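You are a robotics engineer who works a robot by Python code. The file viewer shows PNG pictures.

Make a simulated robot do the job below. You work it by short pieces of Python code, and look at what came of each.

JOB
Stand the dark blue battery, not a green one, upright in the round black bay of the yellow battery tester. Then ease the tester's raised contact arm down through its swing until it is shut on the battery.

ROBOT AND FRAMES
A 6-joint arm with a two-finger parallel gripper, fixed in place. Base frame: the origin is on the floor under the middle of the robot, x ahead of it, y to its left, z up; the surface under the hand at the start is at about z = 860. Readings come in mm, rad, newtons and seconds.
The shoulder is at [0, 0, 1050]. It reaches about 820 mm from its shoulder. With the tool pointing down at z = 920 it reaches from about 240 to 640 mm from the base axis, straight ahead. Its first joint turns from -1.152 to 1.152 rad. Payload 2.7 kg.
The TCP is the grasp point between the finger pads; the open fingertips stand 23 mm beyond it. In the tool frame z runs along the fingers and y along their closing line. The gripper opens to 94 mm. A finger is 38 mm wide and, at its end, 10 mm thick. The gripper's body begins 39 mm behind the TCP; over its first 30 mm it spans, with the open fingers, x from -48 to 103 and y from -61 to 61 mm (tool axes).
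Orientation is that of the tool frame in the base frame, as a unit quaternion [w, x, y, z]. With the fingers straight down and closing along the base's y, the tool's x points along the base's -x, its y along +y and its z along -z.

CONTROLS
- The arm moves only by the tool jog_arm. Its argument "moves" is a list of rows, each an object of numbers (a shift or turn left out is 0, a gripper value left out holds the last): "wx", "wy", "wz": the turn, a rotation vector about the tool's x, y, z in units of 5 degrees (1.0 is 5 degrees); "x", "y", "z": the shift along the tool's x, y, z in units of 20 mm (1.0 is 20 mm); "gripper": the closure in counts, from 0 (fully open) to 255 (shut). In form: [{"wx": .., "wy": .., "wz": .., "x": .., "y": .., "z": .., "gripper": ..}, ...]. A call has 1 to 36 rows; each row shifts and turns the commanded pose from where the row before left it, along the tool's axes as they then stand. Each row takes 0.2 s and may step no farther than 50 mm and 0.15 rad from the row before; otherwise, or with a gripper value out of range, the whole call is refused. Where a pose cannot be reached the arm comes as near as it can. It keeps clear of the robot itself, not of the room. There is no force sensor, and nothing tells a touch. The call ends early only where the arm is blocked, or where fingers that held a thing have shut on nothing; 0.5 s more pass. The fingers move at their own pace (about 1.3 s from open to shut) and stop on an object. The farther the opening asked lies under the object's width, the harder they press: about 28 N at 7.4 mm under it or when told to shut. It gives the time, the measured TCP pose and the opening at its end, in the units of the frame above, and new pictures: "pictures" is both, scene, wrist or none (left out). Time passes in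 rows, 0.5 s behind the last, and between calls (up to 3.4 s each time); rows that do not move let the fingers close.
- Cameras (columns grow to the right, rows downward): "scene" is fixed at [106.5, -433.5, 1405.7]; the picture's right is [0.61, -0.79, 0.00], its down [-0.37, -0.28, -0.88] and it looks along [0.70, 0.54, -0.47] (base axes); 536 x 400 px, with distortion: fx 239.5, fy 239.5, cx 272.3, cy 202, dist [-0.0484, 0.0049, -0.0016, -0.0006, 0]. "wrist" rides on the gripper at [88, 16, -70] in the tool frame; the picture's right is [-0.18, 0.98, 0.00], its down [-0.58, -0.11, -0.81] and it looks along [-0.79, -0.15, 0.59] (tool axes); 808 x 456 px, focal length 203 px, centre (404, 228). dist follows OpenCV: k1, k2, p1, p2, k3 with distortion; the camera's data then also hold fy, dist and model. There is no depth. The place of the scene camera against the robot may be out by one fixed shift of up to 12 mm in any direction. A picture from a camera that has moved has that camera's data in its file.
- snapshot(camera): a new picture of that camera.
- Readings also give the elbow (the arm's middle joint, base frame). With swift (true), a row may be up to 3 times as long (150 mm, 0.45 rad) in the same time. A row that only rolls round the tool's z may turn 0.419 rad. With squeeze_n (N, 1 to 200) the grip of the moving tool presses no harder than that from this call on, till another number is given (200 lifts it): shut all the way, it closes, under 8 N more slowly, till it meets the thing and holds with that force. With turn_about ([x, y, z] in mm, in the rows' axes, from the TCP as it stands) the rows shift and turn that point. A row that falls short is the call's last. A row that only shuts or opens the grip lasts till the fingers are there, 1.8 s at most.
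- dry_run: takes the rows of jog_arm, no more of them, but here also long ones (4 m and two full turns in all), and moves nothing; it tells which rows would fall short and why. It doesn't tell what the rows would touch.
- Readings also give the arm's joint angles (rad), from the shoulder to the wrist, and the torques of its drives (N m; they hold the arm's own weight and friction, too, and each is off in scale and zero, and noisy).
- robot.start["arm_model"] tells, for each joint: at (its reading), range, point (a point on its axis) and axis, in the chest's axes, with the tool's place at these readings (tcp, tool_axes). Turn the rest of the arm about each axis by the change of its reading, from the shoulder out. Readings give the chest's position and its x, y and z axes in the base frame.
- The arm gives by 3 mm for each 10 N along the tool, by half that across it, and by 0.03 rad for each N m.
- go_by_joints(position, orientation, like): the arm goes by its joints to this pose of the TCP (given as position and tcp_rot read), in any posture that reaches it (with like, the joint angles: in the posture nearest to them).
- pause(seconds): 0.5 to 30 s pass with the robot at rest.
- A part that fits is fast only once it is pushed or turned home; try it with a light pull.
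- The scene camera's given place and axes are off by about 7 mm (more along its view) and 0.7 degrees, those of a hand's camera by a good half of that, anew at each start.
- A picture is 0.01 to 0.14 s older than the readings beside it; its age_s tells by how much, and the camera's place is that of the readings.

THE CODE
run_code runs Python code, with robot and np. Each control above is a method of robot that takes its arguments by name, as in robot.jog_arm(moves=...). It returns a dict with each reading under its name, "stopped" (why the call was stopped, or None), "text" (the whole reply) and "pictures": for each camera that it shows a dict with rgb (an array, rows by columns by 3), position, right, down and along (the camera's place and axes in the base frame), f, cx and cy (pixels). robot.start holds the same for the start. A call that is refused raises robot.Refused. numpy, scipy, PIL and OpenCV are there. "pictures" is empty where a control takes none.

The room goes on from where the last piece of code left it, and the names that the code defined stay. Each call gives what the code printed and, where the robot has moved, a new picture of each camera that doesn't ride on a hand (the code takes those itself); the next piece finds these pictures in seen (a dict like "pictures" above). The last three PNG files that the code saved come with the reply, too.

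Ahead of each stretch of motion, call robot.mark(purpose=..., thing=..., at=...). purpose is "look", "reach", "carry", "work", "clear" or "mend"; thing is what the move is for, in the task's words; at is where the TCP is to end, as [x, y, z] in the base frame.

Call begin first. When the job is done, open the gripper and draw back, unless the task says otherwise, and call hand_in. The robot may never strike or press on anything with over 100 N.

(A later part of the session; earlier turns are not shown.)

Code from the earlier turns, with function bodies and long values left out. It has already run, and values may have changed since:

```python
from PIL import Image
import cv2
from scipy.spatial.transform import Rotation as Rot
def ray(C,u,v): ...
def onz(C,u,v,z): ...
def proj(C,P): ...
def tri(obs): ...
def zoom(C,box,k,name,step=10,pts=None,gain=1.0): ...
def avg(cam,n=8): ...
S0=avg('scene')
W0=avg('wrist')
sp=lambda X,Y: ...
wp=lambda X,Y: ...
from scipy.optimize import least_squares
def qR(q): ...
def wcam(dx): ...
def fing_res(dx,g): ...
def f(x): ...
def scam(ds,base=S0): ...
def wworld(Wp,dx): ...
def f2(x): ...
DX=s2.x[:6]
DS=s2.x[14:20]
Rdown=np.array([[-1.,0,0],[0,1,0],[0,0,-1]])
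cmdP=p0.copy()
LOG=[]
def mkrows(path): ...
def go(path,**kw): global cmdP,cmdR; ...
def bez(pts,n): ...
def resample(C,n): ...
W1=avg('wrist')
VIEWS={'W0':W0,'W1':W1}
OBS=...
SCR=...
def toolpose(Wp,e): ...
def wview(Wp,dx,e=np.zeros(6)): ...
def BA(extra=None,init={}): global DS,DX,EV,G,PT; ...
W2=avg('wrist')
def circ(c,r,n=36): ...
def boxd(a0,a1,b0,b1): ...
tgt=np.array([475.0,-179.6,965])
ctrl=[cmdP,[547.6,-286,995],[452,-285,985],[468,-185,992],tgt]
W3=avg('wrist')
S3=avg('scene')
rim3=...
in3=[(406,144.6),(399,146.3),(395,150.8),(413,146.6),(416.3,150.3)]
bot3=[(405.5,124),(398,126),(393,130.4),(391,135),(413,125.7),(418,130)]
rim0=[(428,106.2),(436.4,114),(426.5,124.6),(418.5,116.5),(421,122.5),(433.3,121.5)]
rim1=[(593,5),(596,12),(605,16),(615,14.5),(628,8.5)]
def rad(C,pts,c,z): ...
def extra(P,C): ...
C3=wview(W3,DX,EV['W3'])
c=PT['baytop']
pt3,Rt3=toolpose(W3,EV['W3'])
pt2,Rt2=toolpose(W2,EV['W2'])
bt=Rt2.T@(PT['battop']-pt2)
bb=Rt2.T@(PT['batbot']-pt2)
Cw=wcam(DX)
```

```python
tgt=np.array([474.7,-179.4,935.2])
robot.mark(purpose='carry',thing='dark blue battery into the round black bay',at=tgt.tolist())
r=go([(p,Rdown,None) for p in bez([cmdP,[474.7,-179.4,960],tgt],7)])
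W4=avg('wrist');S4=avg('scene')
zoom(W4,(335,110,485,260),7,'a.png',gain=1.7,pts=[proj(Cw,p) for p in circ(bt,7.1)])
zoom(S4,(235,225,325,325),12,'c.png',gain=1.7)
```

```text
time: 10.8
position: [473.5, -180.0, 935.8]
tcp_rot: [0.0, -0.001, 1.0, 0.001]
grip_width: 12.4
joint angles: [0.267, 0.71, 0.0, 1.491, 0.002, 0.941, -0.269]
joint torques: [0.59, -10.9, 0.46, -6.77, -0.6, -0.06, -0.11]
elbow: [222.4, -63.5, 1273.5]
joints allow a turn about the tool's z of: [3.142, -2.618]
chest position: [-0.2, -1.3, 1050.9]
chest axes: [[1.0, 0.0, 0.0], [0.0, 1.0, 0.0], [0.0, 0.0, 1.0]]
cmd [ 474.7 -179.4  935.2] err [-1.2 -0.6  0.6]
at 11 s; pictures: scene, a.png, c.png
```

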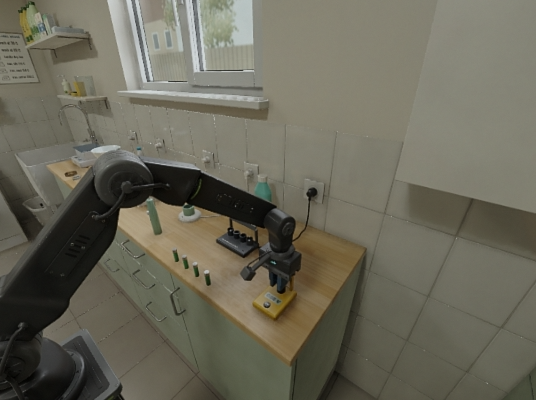

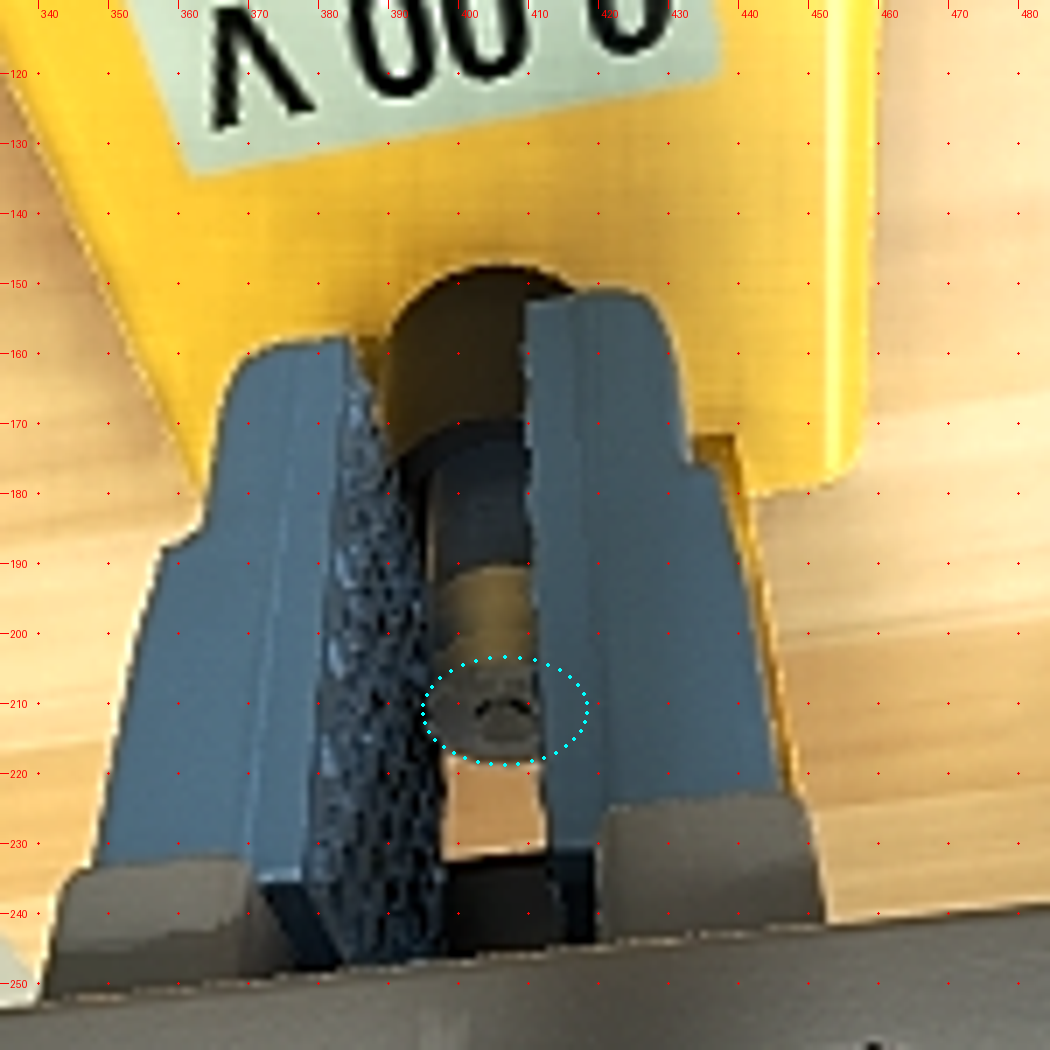

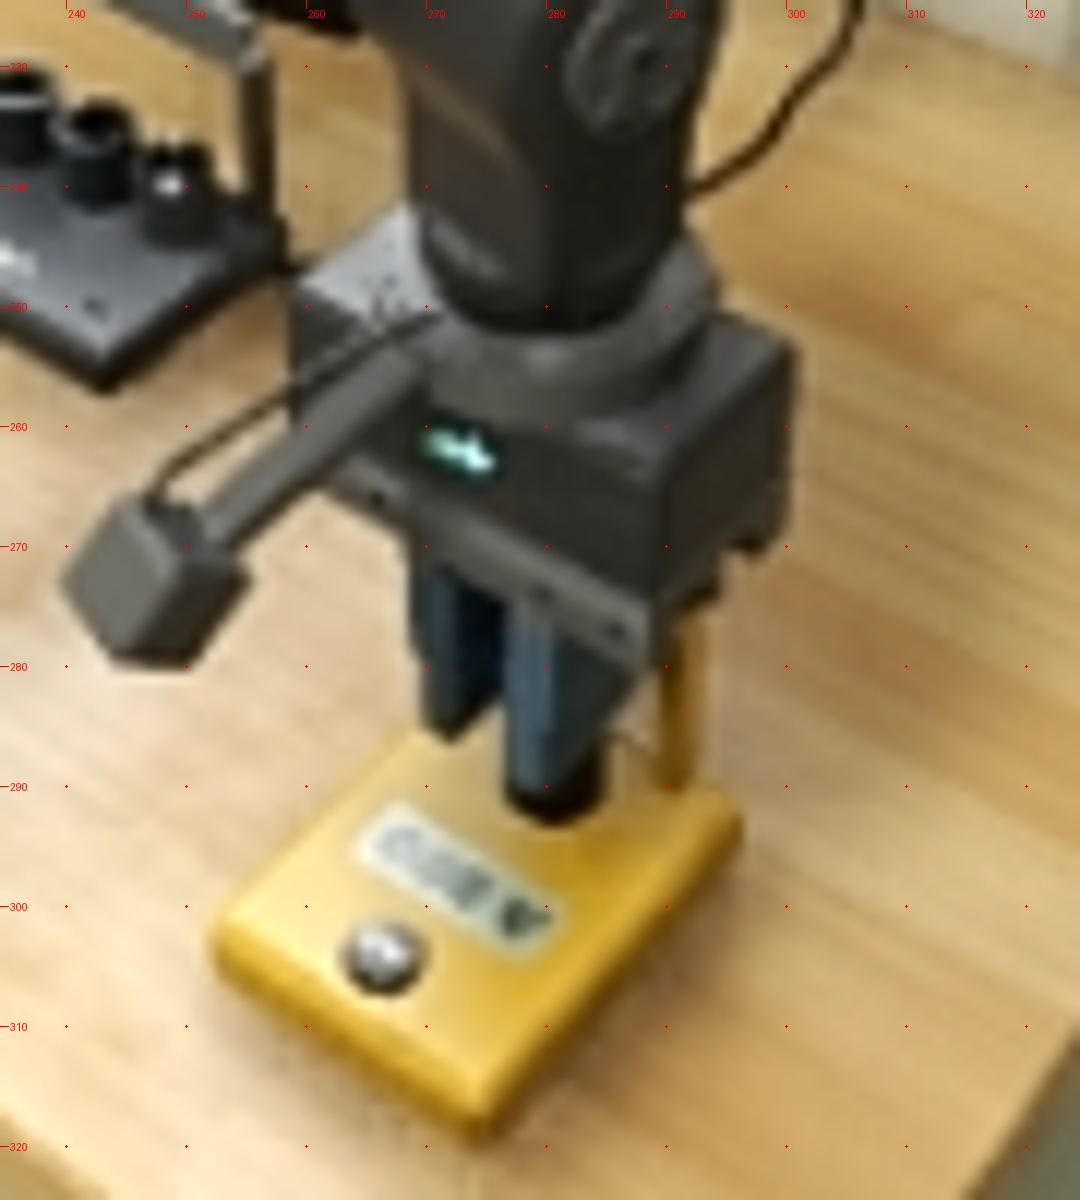

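```python
C1=wview(W1,DX,EV['W1'])
def ony(C,u,v,y):
    o,d=ray(C,u,v); return o+d*(y-o[1])/d[1]
H=np.array([503.5,-180,932.8]); a0=np.radians(119.5)
U=lambda a:np.array([-np.cos(a),0,np.sin(a)]); N=lambda a:np.array([np.sin(a),0,np.cos(a)])
for uv,y in [((596,75),-197),((604,112),-197),((611.5,145),-197),((616,148.5),-197),((623,146),-196.5),((622,140),-196),((607,58),-196),((700,32.5),-163.5),((730,126),-163)]:
    p=ony(C1,*uv,y); print(uv,p.round(1),round((p-H)@U(a0),1),round((p-H)@N(a0),1))
from scipy.interpolate import CubicSpline
def spl(pts,n):
    pts=np.array(pts,float); s=np.r_[0,np.cumsum(np.linalg.norm(np.diff(pts,axis=0),axis=1))]
    return resample(CubicSpline(s,pts,bc_type='natural')(np.linspace(0,s[-1],500)),n)
Y=-179.4
over=spl([cmdP,[474.7,Y,950],[475.5,Y,967],[486,Y,991],[512,Y,1001],[540,Y,999],[553,Y,988],[551,Y,975]],15)
armpts=np.array([H+r_*U(a0)+n_*N(a0) for r_ in np.linspace(-3,36,40) for n_ in(-3,4)])
for p in over: print(p.round(1),round(min(boxd(p+[-19,-20,-23],p+[19,20,39],q,q) for q in armpts),1))
```

```text
(596, 75) [ 508.  -197.   933.4] 2.7 3.6
(604, 112) [ 516.4 -197.   947.8] 19.4 3.8
(611.5, 145) [ 523.4 -197.   960.3] 33.7 3.8
(616, 148.5) [ 523.2 -197.   963. ] 36.0 2.3
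(623, 146) [ 521.4 -196.5  964.3] 36.3 0.0
(622, 140) [ 520.5 -196.   961.9] 33.7 0.4
(607, 58) [ 502.5 -196.   933.5] 0.1 -1.2
(700, 32.5) [ 501.5 -163.5  930.1] -3.3 -0.4
(730, 126) [ 520.3 -163.   963.3] 34.8 -0.4
[ 474.7 -179.4  939. ] 5.7
[ 474.7 -179.4  945.4] 5.7
[ 474.7 -179.4  953.9] 5.7
[ 475.2 -179.4  964.2] 9.2
[ 477.3 -179.4  975.6] 13.0
[ 482.6 -179.4  987. ] 14.0
[ 492.4 -179.4  995.5] 10.0
[ 505.1 -179.4  999.8] 11.2
[ 518.1 -179.4 1001.7] 13.1
[ 530.7 -179.4 1001.5] 12.9
[ 541.8 -179.4  998.2] 10.5
[ 550.3 -179.4  992.6] 9.9
[ 553.4 -179.4  984.9] 9.7
[ 552.2 -179.4  978.6] 8.5
[ 551.  -179.4  975. ] 7.3
at 11 s; pictures: none, as the robot has not moved
```

```python
robot.mark(purpose='clear',thing='dark blue battery',at=cmdP.tolist())
r=go([(cmdP.copy(),Rdown,178)])
W5=avg('wrist',4)
zoom(W5,(335,110,485,260),6,'a.png',gain=1.7,pts=[proj(Cw,p) for p in circ(bt,7.1)])
if r['grip_width']>22:
    robot.mark(purpose='reach',thing="tester's raised contact arm",at=over[-1].tolist())
    r=go([(p,Rdown,178 if i<5 else min(255,178+(i-4)*14)) for i,p in enumerate(over)])
    W6=avg('wrist');S6=avg('scene')
    zoom(W6,(270,0,540,260),4,'w.png',gain=1.3,step=20)
    zoom(S6,(245,215,345,325),11,'c.png',gain=1.7)
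```

```text
time: 11.5
position: [473.5, -180.0, 935.8]
tcp_rot: [0.0, -0.001, 1.0, 0.001]
grip_width: 28.7
joint angles: [0.267, 0.71, 0.0, 1.491, 0.002, 0.941, -0.269]
joint torques: [0.75, -11.32, 0.68, -6.57, -0.68, -0.01, -0.11]
elbow: [222.4, -63.5, 1273.5]
joints allow a turn about the tool's z of: [3.142, -2.618]
chest position: [-0.2, -1.3, 1050.9]
chest axes: [[1.0, 0.0, 0.0], [0.0, 1.0, 0.0], [0.0, 0.0, 1.0]]
cmd [ 474.7 -179.4  935.2] err [-1.2 -0.6  0.6]
time: 15.0
position: [550.9, -182.6, 975.6]
tcp_rot: [-0.001, -0.001, 1.0, 0.001]
grip_width: 0.0
joint angles: [0.234, 0.895, 0.0, 1.014, 0.0, 1.234, -0.236]
joint torques: [0.47, -13.27, 0.76, -7.72, -0.8, -0.06, -0.1]
elbow: [258.5, -59.3, 1228.2]
joints allow a turn about the tool's z of: [3.142, -2.618]
chest position: [-0.2, -1.3, 1050.9]
chest axes: [[1.0, 0.0, 0.0], [0.0, 1.0, 0.0], [0.0, 0.0, 1.0]]
cmd [ 551.  -179.4  975. ] err [-0.1 -3.2  0.6]
at 15 s; pictures: scene, a.png, w.png, c.png
```

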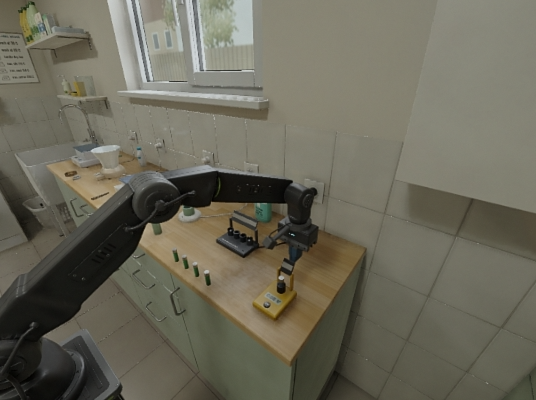

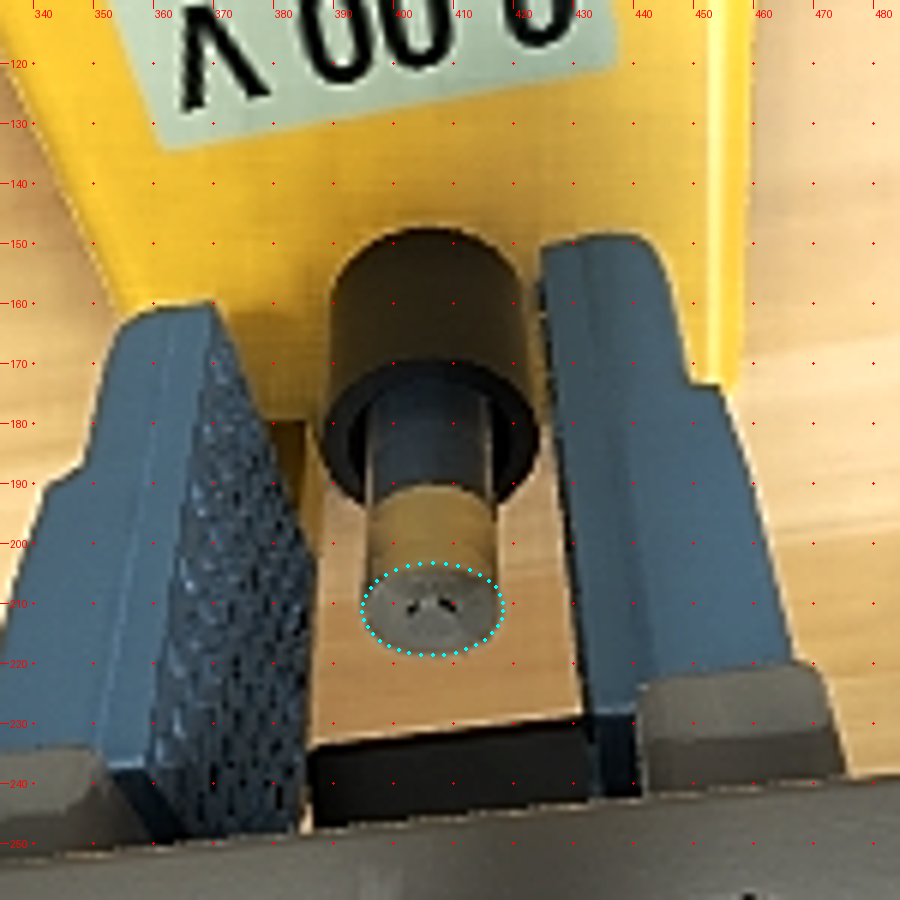

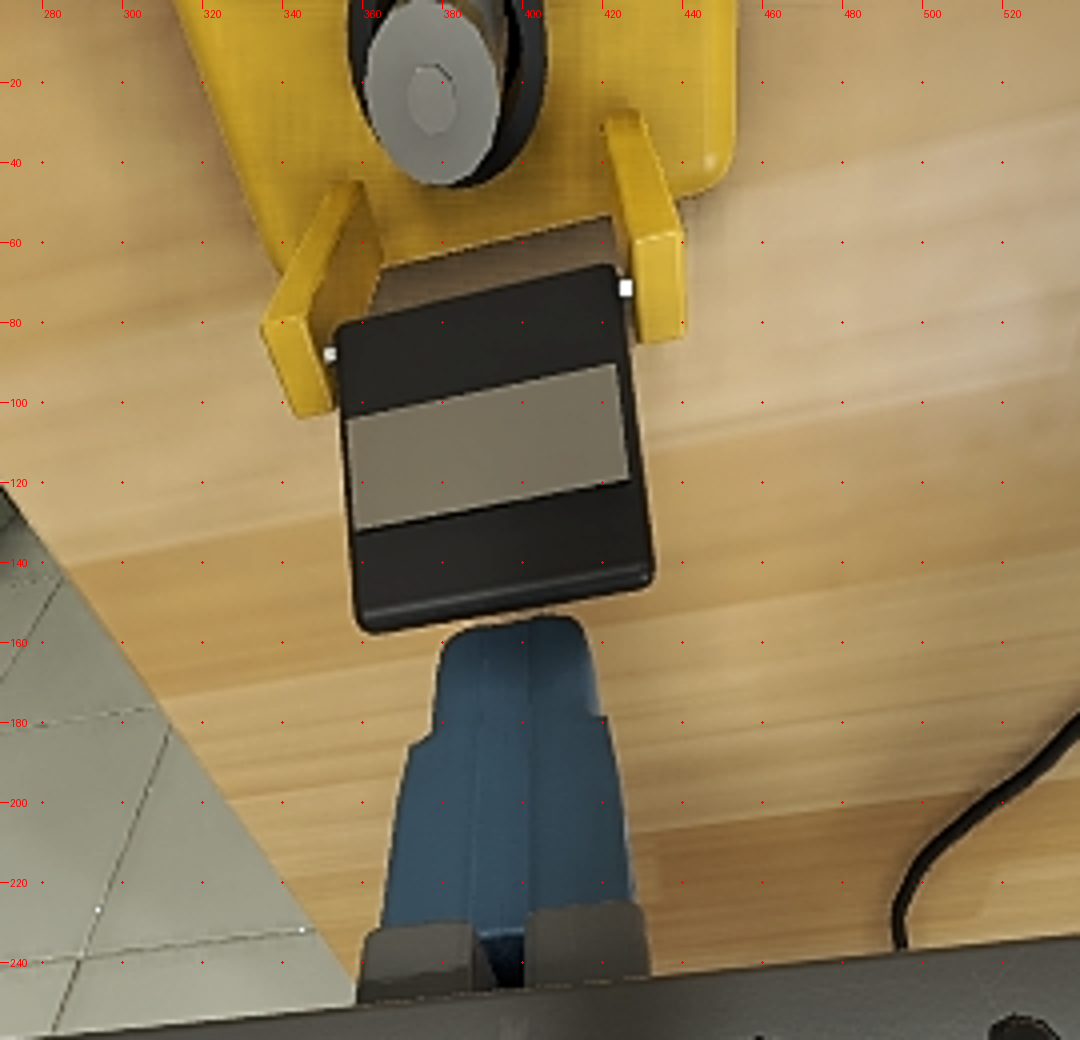

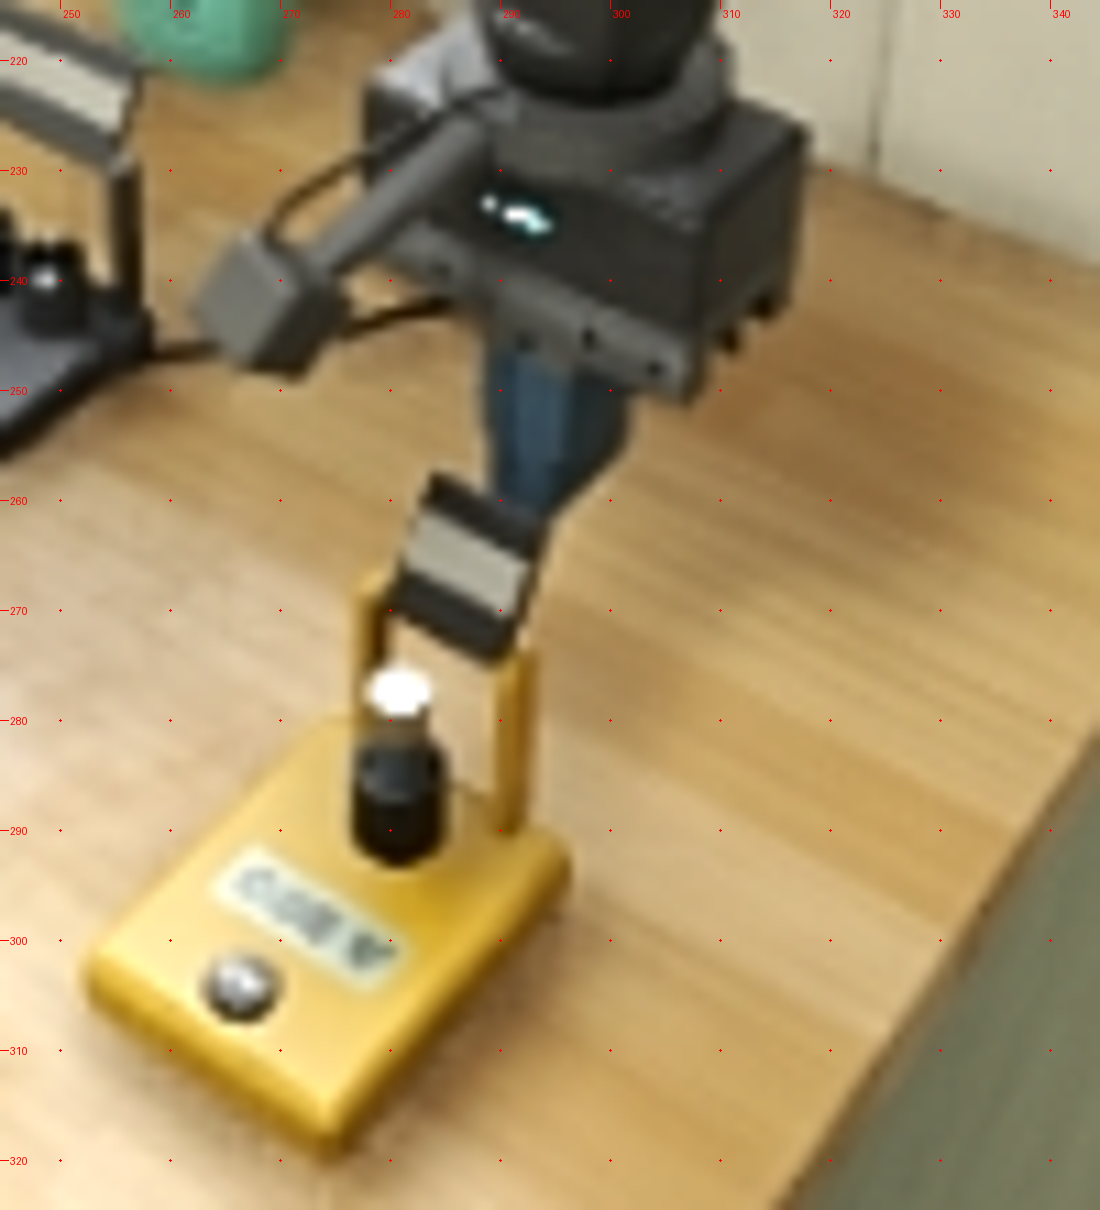

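```python
VIEWS['W6']=W6
for k,uv,s in [('pin',(425.8,71.3),.6),('st1',(426.3,119),.5),('st2',(358.3,131.5),.5),('st3',(356,104.5),.5),('st4',(423,90.3),.5),('postRtop',(344.3,91.5),1),('postLtop',(434.2,71.3),1)]: OBS[k]['W6']=(uv,s)
SCR['W6']=[(-1,'b',(304.1,248)),(-1,'a',(298,245.2)),(1,'a',(284.8,239))]
BA(extra)
H=np.array([PT['pin'][0],-180,PT['pin'][2]-0.5])
d=PT['st1']+PT['st2']-PT['st3']-PT['st4']; a0=np.arctan2(d[2],-d[0]); print('open',np.degrees(a0),'H',H)
sc=(PT['st1']+PT['st2']+PT['st3']+PT['st4'])/4; print('strip r,n',(sc-H)@U(a0),(sc-H)@N(a0))
C1=wview(W1,DX,EV['W1']);C6=wview(W6,DX,EV['W6'])
yb=PT['st2'][1]-1.0
for uv,y in [((596,75),yb),((604,112),yb),((611.5,145),yb),((616,148.5),yb)]:
    p=ony(C1,*uv,y); print(uv,p.round(1),round((p-H)@U(a0),1),round((p-H)@N(a0),1))
def onpl(C,u,v,P,n):
    o,d=ray(C,u,v); return o+d*((P-o)@n)/(d@n)
for uv in [(395,152),(356,130),(430.3,118),(390,72)]:
    p=onpl(C6,*uv,H,N(a0)); print(p.round(1),round((p-H)@U(a0),1))
```

```text
[ -5.995   -1.2983  -2.4595  -0.0036  -0.0062  -0.0036  18.812   23.0951 -27.2645  47.2765  26.1487 -46.8179  21.4034  39.0323  -9.4643 -12.2941   3.441
  -0.0091  -0.0005   0.0049  23.7079]
rms 0.47010630051353214 max 3.0513358051351247
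W0 [ 0.2089 -0.0643 -0.0648 -0.0001 -0.0006 -0.0016] [ 426.9 -203.9 1120.6]
W1 [ 0.3985 -0.6618 -0.0862 -0.0002  0.0004 -0.0007] [ 545.8 -285.7  962. ]
W2 [ 0.2936  0.4777  0.3097 -0.     -0.      0.    ] [ 547.9 -287.5  915.8]
W3 [ 0.526   0.5996 -0.0123 -0.     -0.0002  0.0015] [ 476.1 -180.2  965. ]
W6 [-1.3545 -0.2571 -0.1602  0.      0.0005  0.0002] [ 551.5 -180.8  975. ]
baytop [ 486.3 -179.9  901.2]
battop [ 559.  -287.4  907.2]
batbot [ 559.  -287.4  858.4]
tipL [ 523.6 -161.9  962. ]
tipR [ 523.9 -197.2  962.1]
d1 [ 459.5 -154.8  878.2]
d2 [ 459.4 -205.   878.2]
d3 [ 441.4 -204.9  878.2]
d4 [ 441.2 -155.   878.2]
btn [ 423.9 -179.9  880.2]
postLtop [ 504.4 -157.7  934.5]
postRtop [ 504.6 -201.7  934.6]
st1 [ 514.9 -163.8  955.2]
st2 [ 515.1 -195.6  955.2]
st3 [ 508.1 -195.7  943.1]
st4 [ 507.9 -163.8  943.1]
rootL [ 503.2 -161.8  929.1]
rootR [ 501.1 -197.4  932.7]
postRbot [ 500.9 -202.3  877.6]
led [546.8  25.1 875.8]
cb2 [585.6  62.1 899.6]
cb3 [588.2  97.2 896.7]
corner [ 845.8 -302.8  858.4]
pin [ 504.3 -161.5  932.5]
dot [ 446.3 -168.7  878.2]
z1 [ 450.2 -162.4  878.2]
z3 [ 450.2 -183.1  878.2]
open 120.04660071941677 H [ 504.27838923 -180.          932.04591218]
strip r,n 18.43421711167203 -2.316512918886546
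(596, 75) [ 509.1 -196.6  932.5] 2.8 4.0
(604, 112) [ 517.5 -196.6  947. ] 19.6 4.0
(611.5, 145) [ 524.6 -196.6  959.5] 34.0 3.8
(616, 148.5) [ 524.4 -196.6  962.3] 36.2 2.3
[ 522.8 -179.5  964.1] 37.0
[ 515.7 -197.4  951.8] 22.8
[ 516.1 -161.9  952.6] 23.7
[ 502.6 -178.3  929.1] -3.4
at 15 s; pictures: none, as the robot has not moved
```

```python
OFF=np.array([0.6,-1.0,0.2])
def swing(deg,dz=0):
    a=np.radians(deg)
    if deg>=90: E=H+34.2*U(a)+1.7*N(a)+[2,0,-8.4]; th=0
    else: E=H+25.8*U(a)+3.7*N(a); th=15*(90-deg)/90
    R=Rot.from_rotvec([0,-np.radians(th),0]).as_matrix()@Rdown
    return E-R@np.array([19,0,23])-OFF+[0,0,dz],R,255
s0=swing(120)
path=[((cmdP+s0[0])/2,Rdown,255),s0]+[swing(a) for a in [116,111,105,99,93,87,81,75,69,63,57,51,45,39,33,28,24]]
print(path[-1][0],path[-1][1][:,2],swing(0)[0])
print(robot.dry_run(moves=mkrows(path+[swing(0)])[0])['text'])
robot.mark(purpose='work',thing="tester's contact arm",at=swing(0)[0].round(1).tolist())
r=go(path)
W7=avg('wrist');S7=avg('scene')
def armedge(C,deg): 
    a=np.radians(deg); return [proj(C,H+rr*U(a)+nn*N(a)+[0,yy,0]) for rr,nn in[(36,1.5)] for yy in np.linspace(-17.5,17.5,12)]
C7=wview(W7,DX)
zoom(W7,(290,60,520,260),5,'w.png',gain=1.5,step=20,pts=armedge(C7,24)+[proj(C7,PT[k]) for k in('d1','d2','d3','d4','postLtop','postRtop')])
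zoom(S7,(235,225,325,325),12,'c.png',gain=1.7)
```

```text
[ 495.87615159 -179.          971.9226319 ] [ 0.190809    0.         -0.98162718] [ 490.27814189 -179.          962.67976804]
every row is in reach
time: 19.1
position: [496.2, -179.3, 973.2]
tcp_rot: [0.095, 0.001, 0.995, 0.0]
grip_width: 0.0
joint angles: [0.274, 0.63, 0.0, 1.506, 0.07, 0.824, -0.318]
joint torques: [0.83, -11.79, 0.63, -6.78, -0.63, -0.34, -0.13]
elbow: [200.4, -57.8, 1292.0]
joints allow a turn about the tool's z of: [3.316, -2.618]
chest position: [-0.2, -1.3, 1050.9]
chest axes: [[1.0, 0.0, 0.0], [0.0, 1.0, 0.0], [0.0, 0.0, 1.0]]
cmd [ 495.9 -179.   971.9] err [ 0.3 -0.3  1.3]
at 19 s; pictures: scene, w.png, c.png
```

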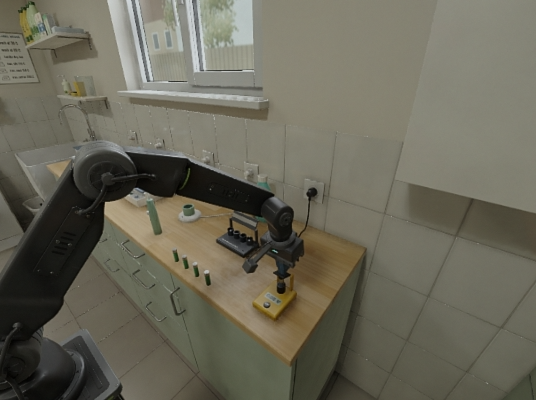

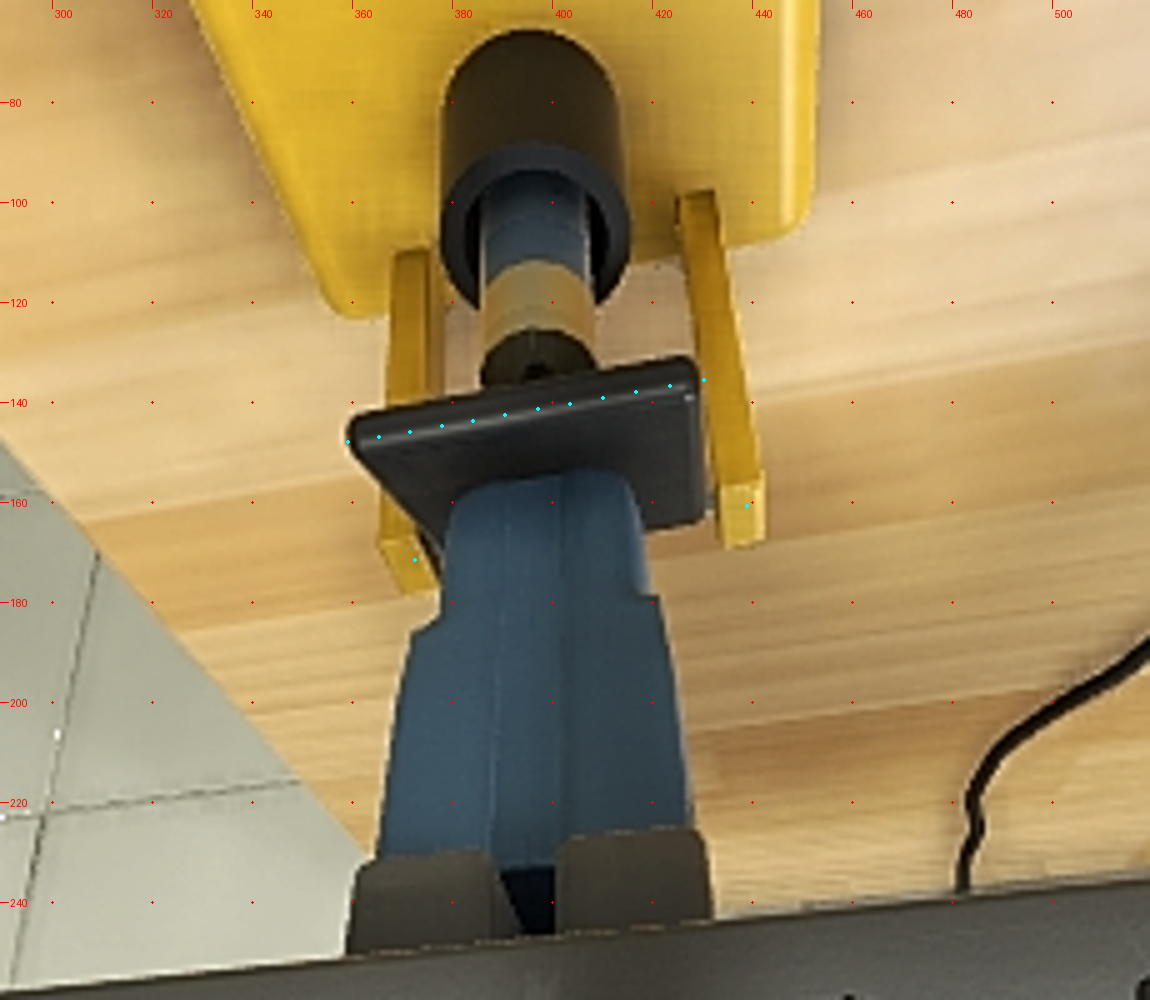

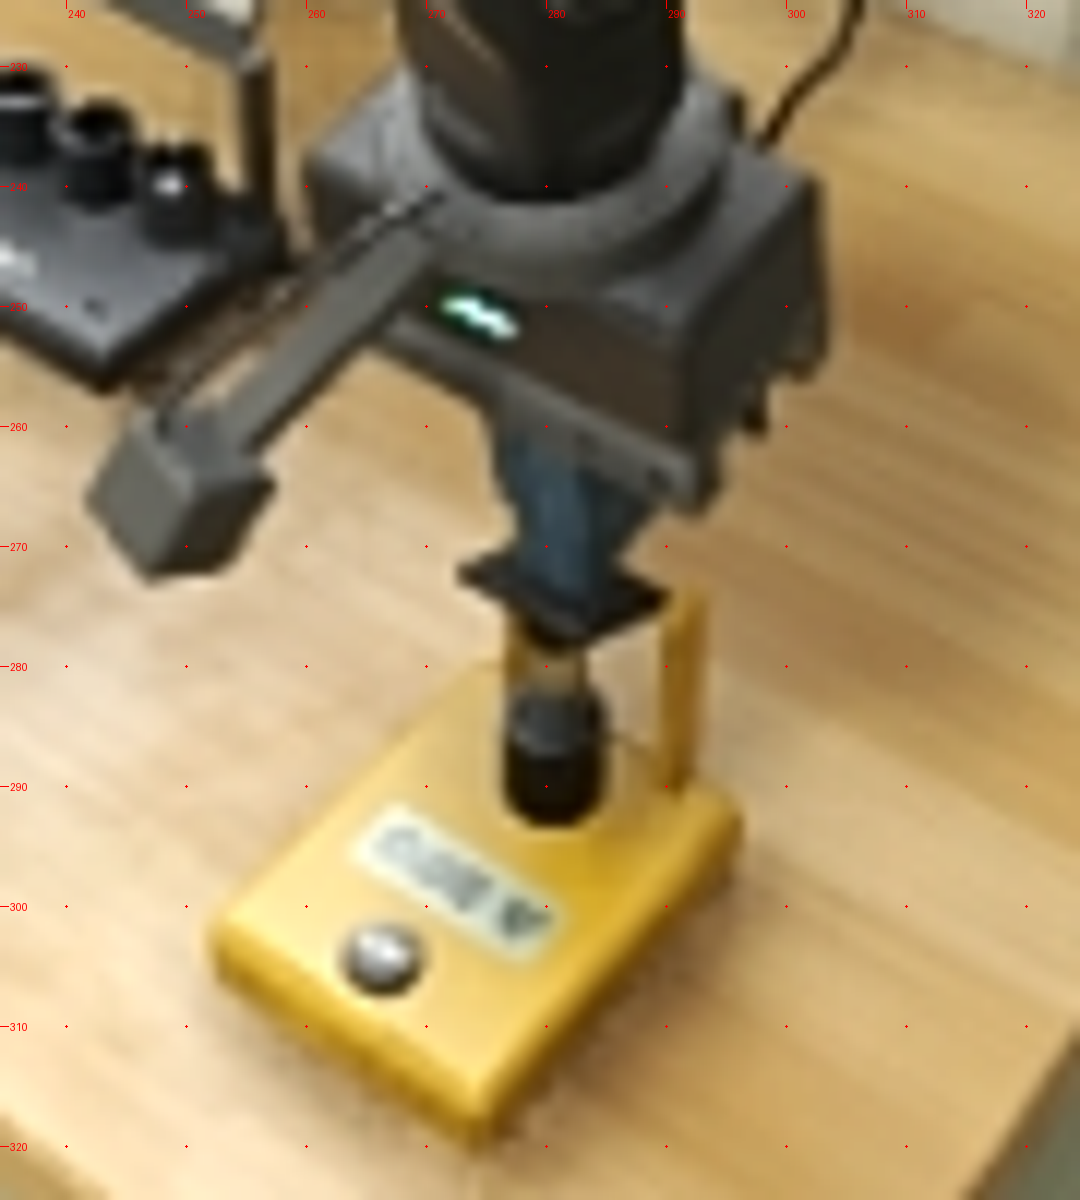

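```python
robot.mark(purpose='work',thing="tester's contact arm",at=swing(-4)[0].round(1).tolist())
r=go([swing(a) for a in [20,15,10,6,2,-1,-3,-4]])
W8=avg('wrist');S8=avg('scene')
C8=wview(W8,DX)
Image.fromarray(W8['rgb']).resize((1616,912),Image.BICUBIC).save('a.png')
zoom(W8,(290,60,520,260),5,'w.png',gain=1.5,step=20,pts=armedge(C8,0)+[proj(C8,PT[k]) for k in('d1','d2','d3','d4','postLtop','postRtop')])
zoom(S8,(235,225,325,325),12,'c.png',gain=1.7)
```

```text
time: 20.9
position: [488.3, -180.2, 963.4]
tcp_rot: [0.133, 0.0, 0.991, -0.002]
grip_width: 0.0
joint angles: [0.284, 0.599, 0.0, 1.597, 0.119, 0.691, -0.367]
joint torques: [0.08, -9.63, 0.61, -6.94, -0.51, -0.27, -0.05]
elbow: [195.5, -57.7, 1300.1]
joints allow a turn about the tool's z of: [3.316, -2.618]
chest position: [-0.2, -1.3, 1050.9]
chest axes: [[1.0, 0.0, 0.0], [0.0, 1.0, 0.0], [0.0, 0.0, 1.0]]
cmd [ 489.8 -179.   961. ] err [-1.5 -1.2  2.4]
at 21 s; pictures: scene, a.png, w.png, c.png
```

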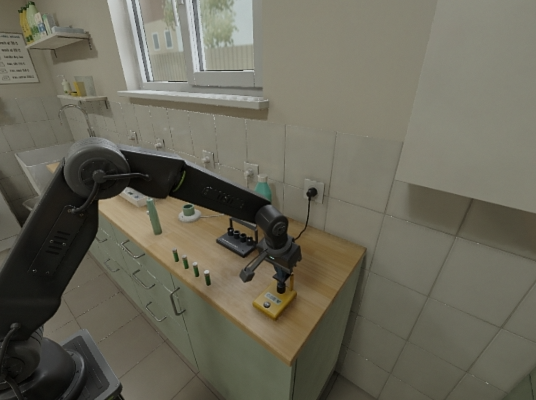

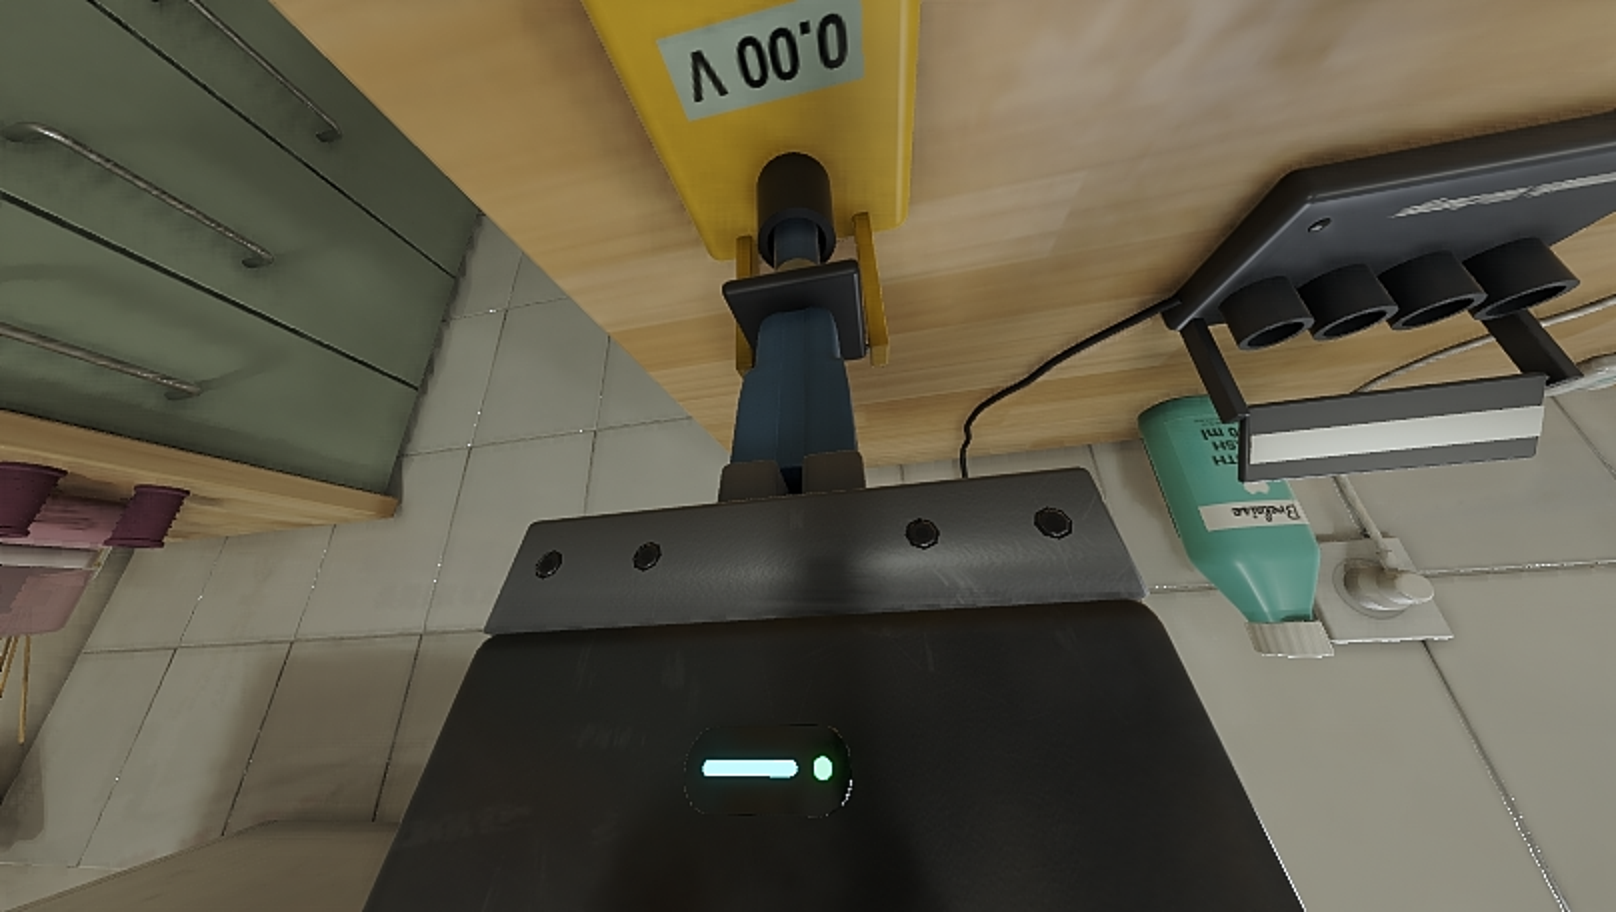

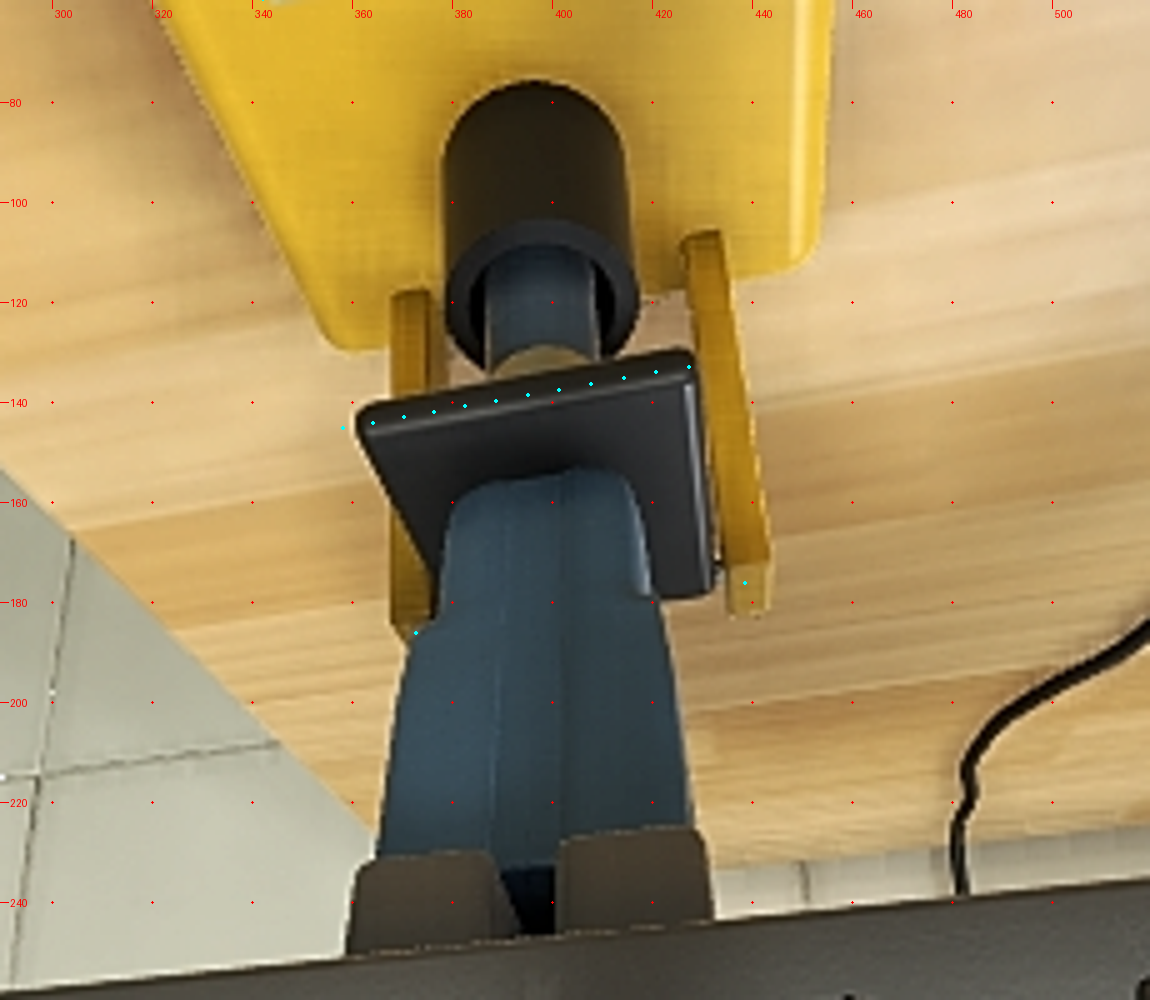

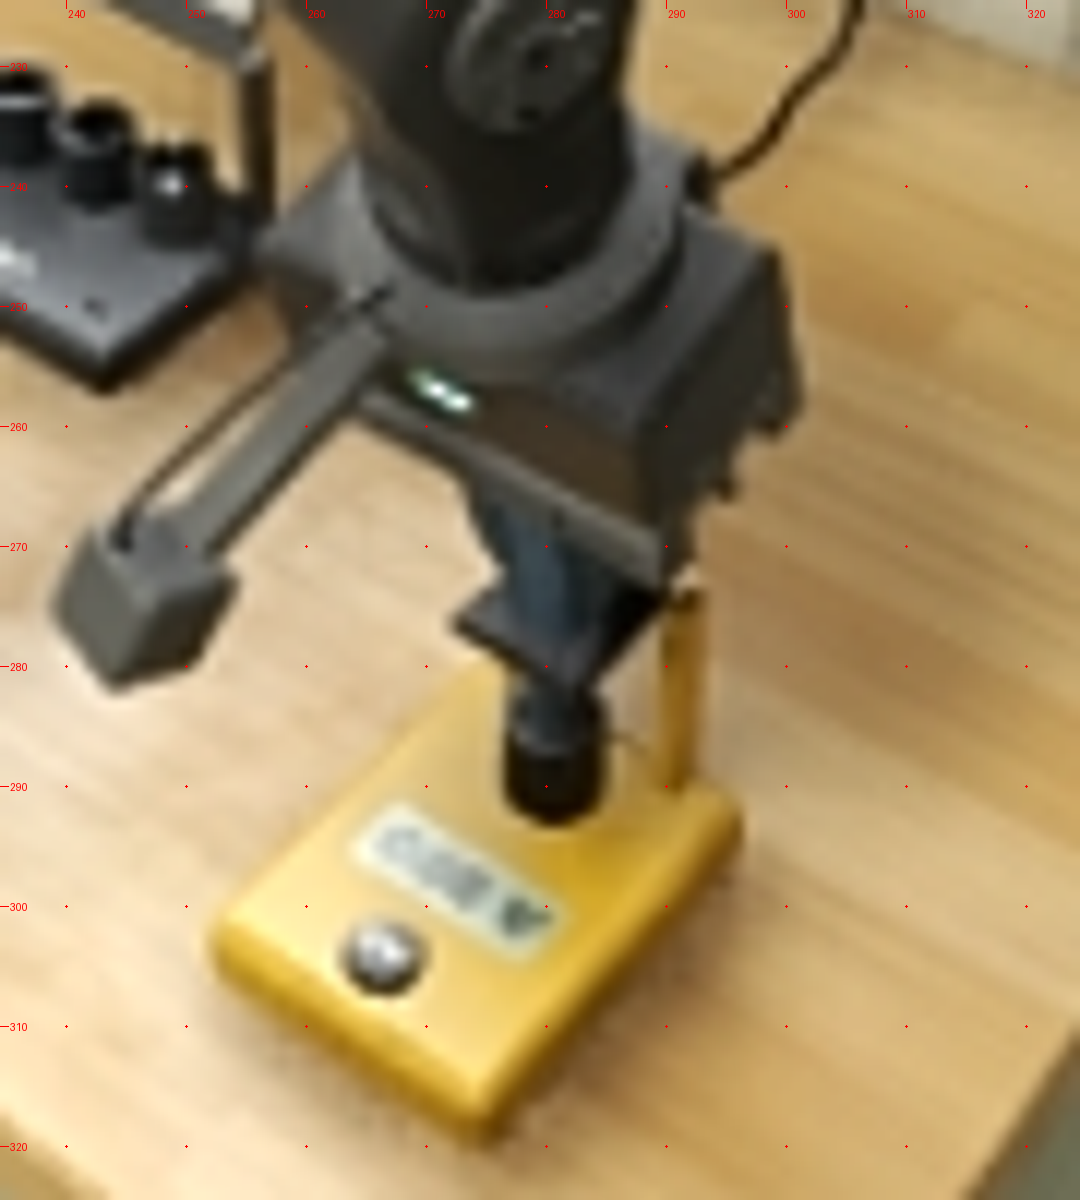

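```python
obs8={'d1':(431,38.8),'d2':(343.8,60),'d3':(327.8,19.3),'postLtop':(439.2,177.3),'led':(659,112)}
rim8=[(397.5,103.4),(388,106),(381,113),(378.4,121),(381,128),(407,105.5),(414.5,112),(417.4,119)]
def f(e):
    C=wview(W8,DX,e); r=list(e[:3]/1)+list(e[3:]/.003)
    for k,uv in obs8.items(): r+=list((proj(C,PT[k])-uv)/.7)
    r+=list((rad(C,rim8,PT['baytop'],PT['baytop'][2])-12.3)/.3)
    return r
s=least_squares(f,np.zeros(6),x_scale='jac'); print(s.x.round(4),np.round(s.fun,1)); C8=wview(W8,DX,s.x)
pt,Rt=toolpose(W8,s.x); print('tcp',pt,'edge',pt+Rt@[19,0,23])
def outline(C,deg):
    a=np.radians(deg); P=[]
    for rr in(-1.4,34.4):
        for nn in(0.5,1.7):
            for yy in(-15.7,15.9):
                c=H+rr*U(a)+nn*N(a)+[0,yy,0]
                for v in Rot.random(150,random_state=0).apply([0,0,2]): P.append(proj(C,c+v))
    h=cv2.convexHull(np.array(P,np.float32))[:,0]
    return [a_+(b_-a_)*t for a_,b_ in zip(h,np.roll(h,-1,0)) for t in np.linspace(0,1,max(1,int(np.linalg.norm(b_-a_)/2)),endpoint=False)]
zoom(W8,(345,95,455,195),10,'a.png',gain=1.7,pts=outline(C8,0))
zoom(S8,(262,258,302,298),24,'c.png',gain=2,pts=outline(scam(DS),0))
print([proj(C8,H+36*U(np.radians(a))).round(1) for a in(-3,0,3,6)])
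for P,R,r in LOG: print(P.round(0),r['joint torques'])
```

```text
[-0.6537 -0.6638 -0.196   0.0002 -0.0007 -0.0002] [-0.7 -0.7 -0.2  0.1 -0.2 -0.1  1.4  0.6 -0.2  0.7 -0.6  0.6  0.6 -0.7  0.1  0.6  0.  -0.3 -1.2 -0.  -0.7 -0.6 -0.9  0.4]
tcp [ 489.24734961 -180.23576819  962.44659623] edge [ 477.03444854 -180.20151553  935.2267474 ]
[array([393.2, 135. ]), array([393.4, 137.8]), array([393.5, 140.8]), array([393.7, 144. ])]
[ 546. -284.  962.] [0.7, -15.27, 0.52, -7.48, -0.85, -0.12, -0.12]
[ 548. -286.  914.] [0.54, -14.96, 0.38, -7.75, -0.84, 0.03, -0.13]
[ 475. -180.  965.] [0.51, -11.41, 0.7, -6.88, -0.68, -0.11, -0.08]
[ 475. -179.  935.] [0.59, -10.9, 0.46, -6.77, -0.6, -0.06, -0.11]
[ 475. -179.  935.] [0.75, -11.32, 0.68, -6.57, -0.68, -0.01, -0.11]
[ 551. -179.  975.] [0.47, -13.27, 0.76, -7.72, -0.8, -0.06, -0.1]
[ 496. -179.  972.] [0.83, -11.79, 0.63, -6.78, -0.63, -0.34, -0.13]
[ 490. -179.  961.] [0.08, -9.63, 0.61, -6.94, -0.51, -0.27, -0.05]
at 21 s; pictures: a.png, c.png
```

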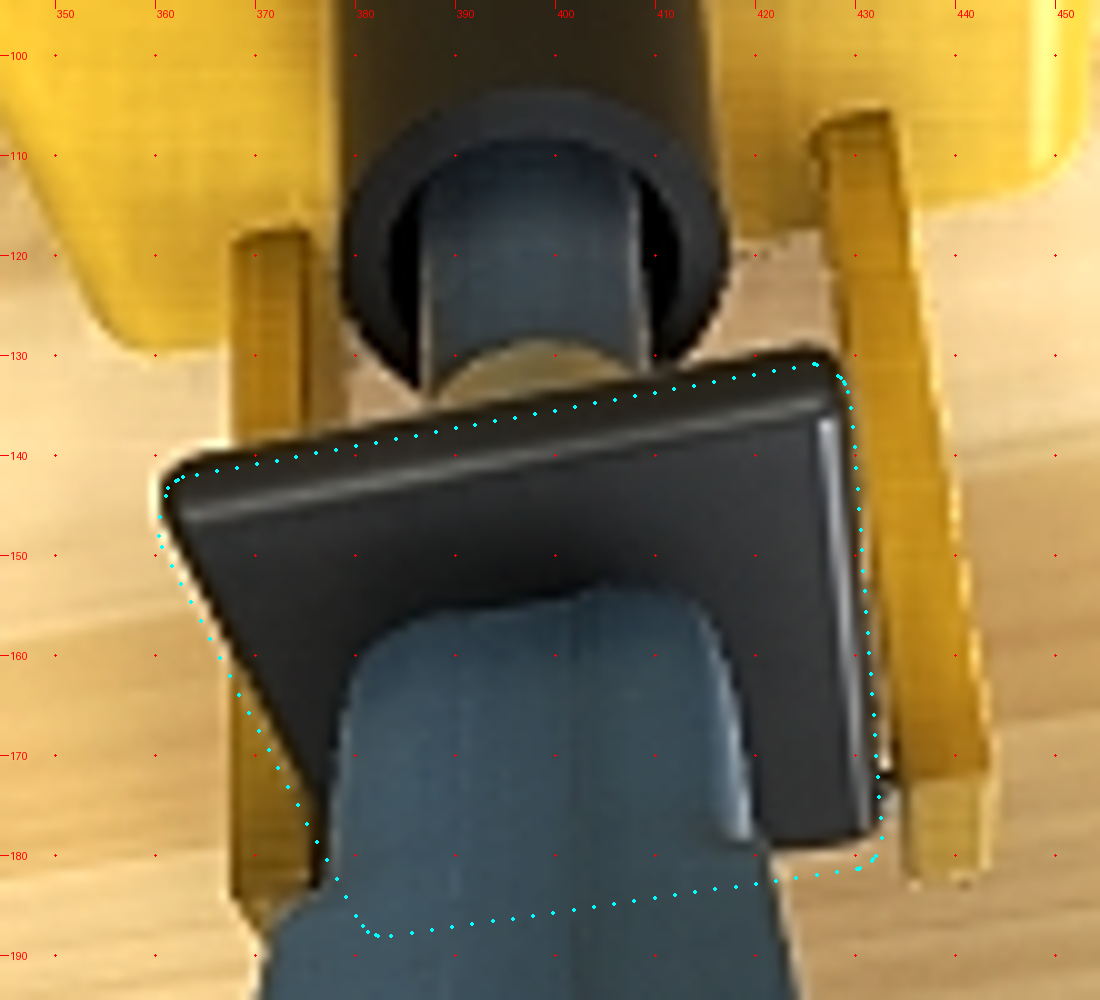

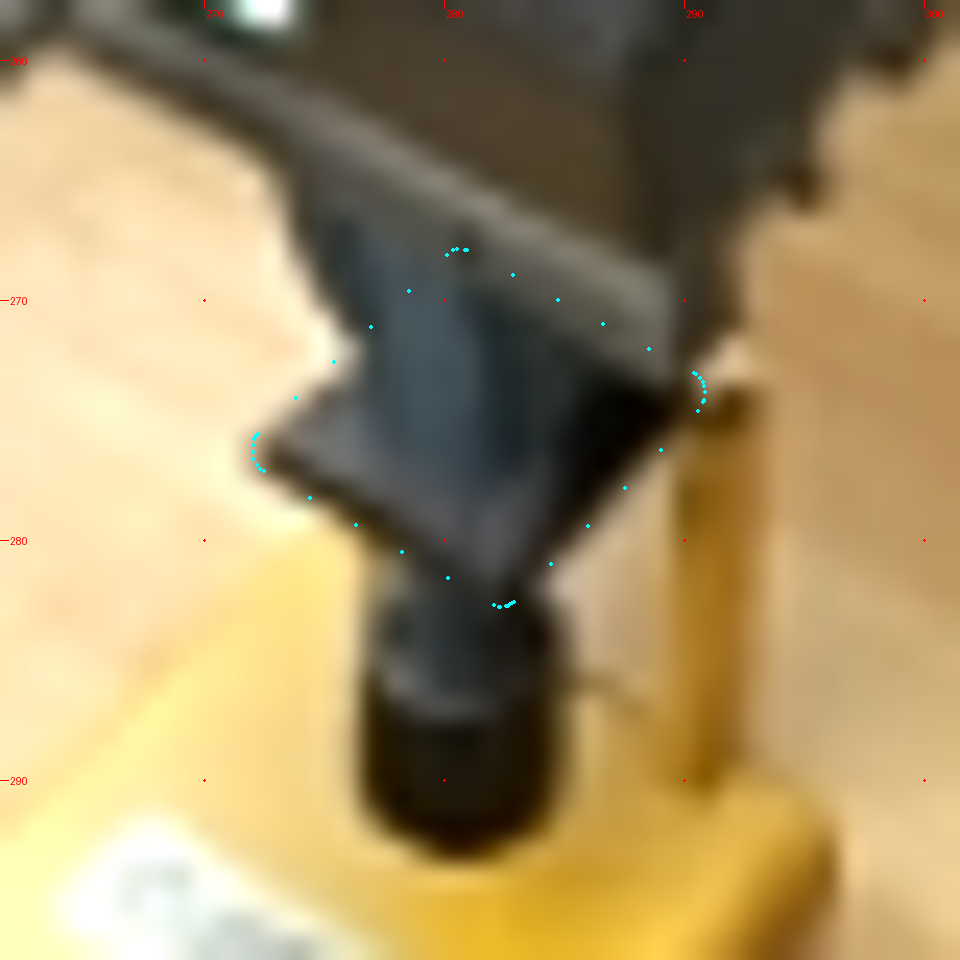

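```python
tgt=np.array([462,-182,1065.])
robot.mark(purpose='clear',thing="tester's contact arm",at=tgt.tolist())
pp=bez([cmdP,cmdP+[0,0,45],tgt],9); th0=15*94/90
path=[(p,Rot.from_rotvec([0,-np.radians(th0*(1-max(0,i-1)/7)),0]).as_matrix()@Rdown,255 if i<2 else max(0,255-(i-1)*51)) for i,p in enumerate(pp)]
r=go(path)
W9=avg('wrist');S9=avg('scene');C9=wview(W9,DX)
zoom(W9,(340,10,480,190),6,'a.png',gain=1.4,pts=outline(C9,0))
zoom(S9,(245,250,315,325),14,'b.png',gain=1.7,pts=outline(scam(DS),0))
Image.fromarray(np.hstack([S0['rgb'][170:370,130:380],S9['rgb'][170:370,130:380]])).resize((1750,700),Image.BICUBIC).save('c.png')
```

```text
time: 23.2
position: [460.7, -183.5, 1065.9]
tcp_rot: [0.0, 0.001, 1.0, 0.0]
grip_width: 93.6
joint angles: [0.281, 0.513, 0.0, 1.384, 0.0, 1.244, -0.283]
joint torques: [0.55, -10.43, 0.61, -7.9, -0.7, 0.11, -0.15]
elbow: [174.3, -50.3, 1314.9]
joints allow a turn about the tool's z of: [3.142, -2.618]
chest position: [-0.2, -1.3, 1050.9]
chest axes: [[1.0, 0.0, 0.0], [0.0, 1.0, 0.0], [0.0, 0.0, 1.0]]
cmd [ 462. -182. 1065.] err [-1.3 -1.5  0.9]
at 23 s; pictures: scene, a.png, b.png, c.png
```

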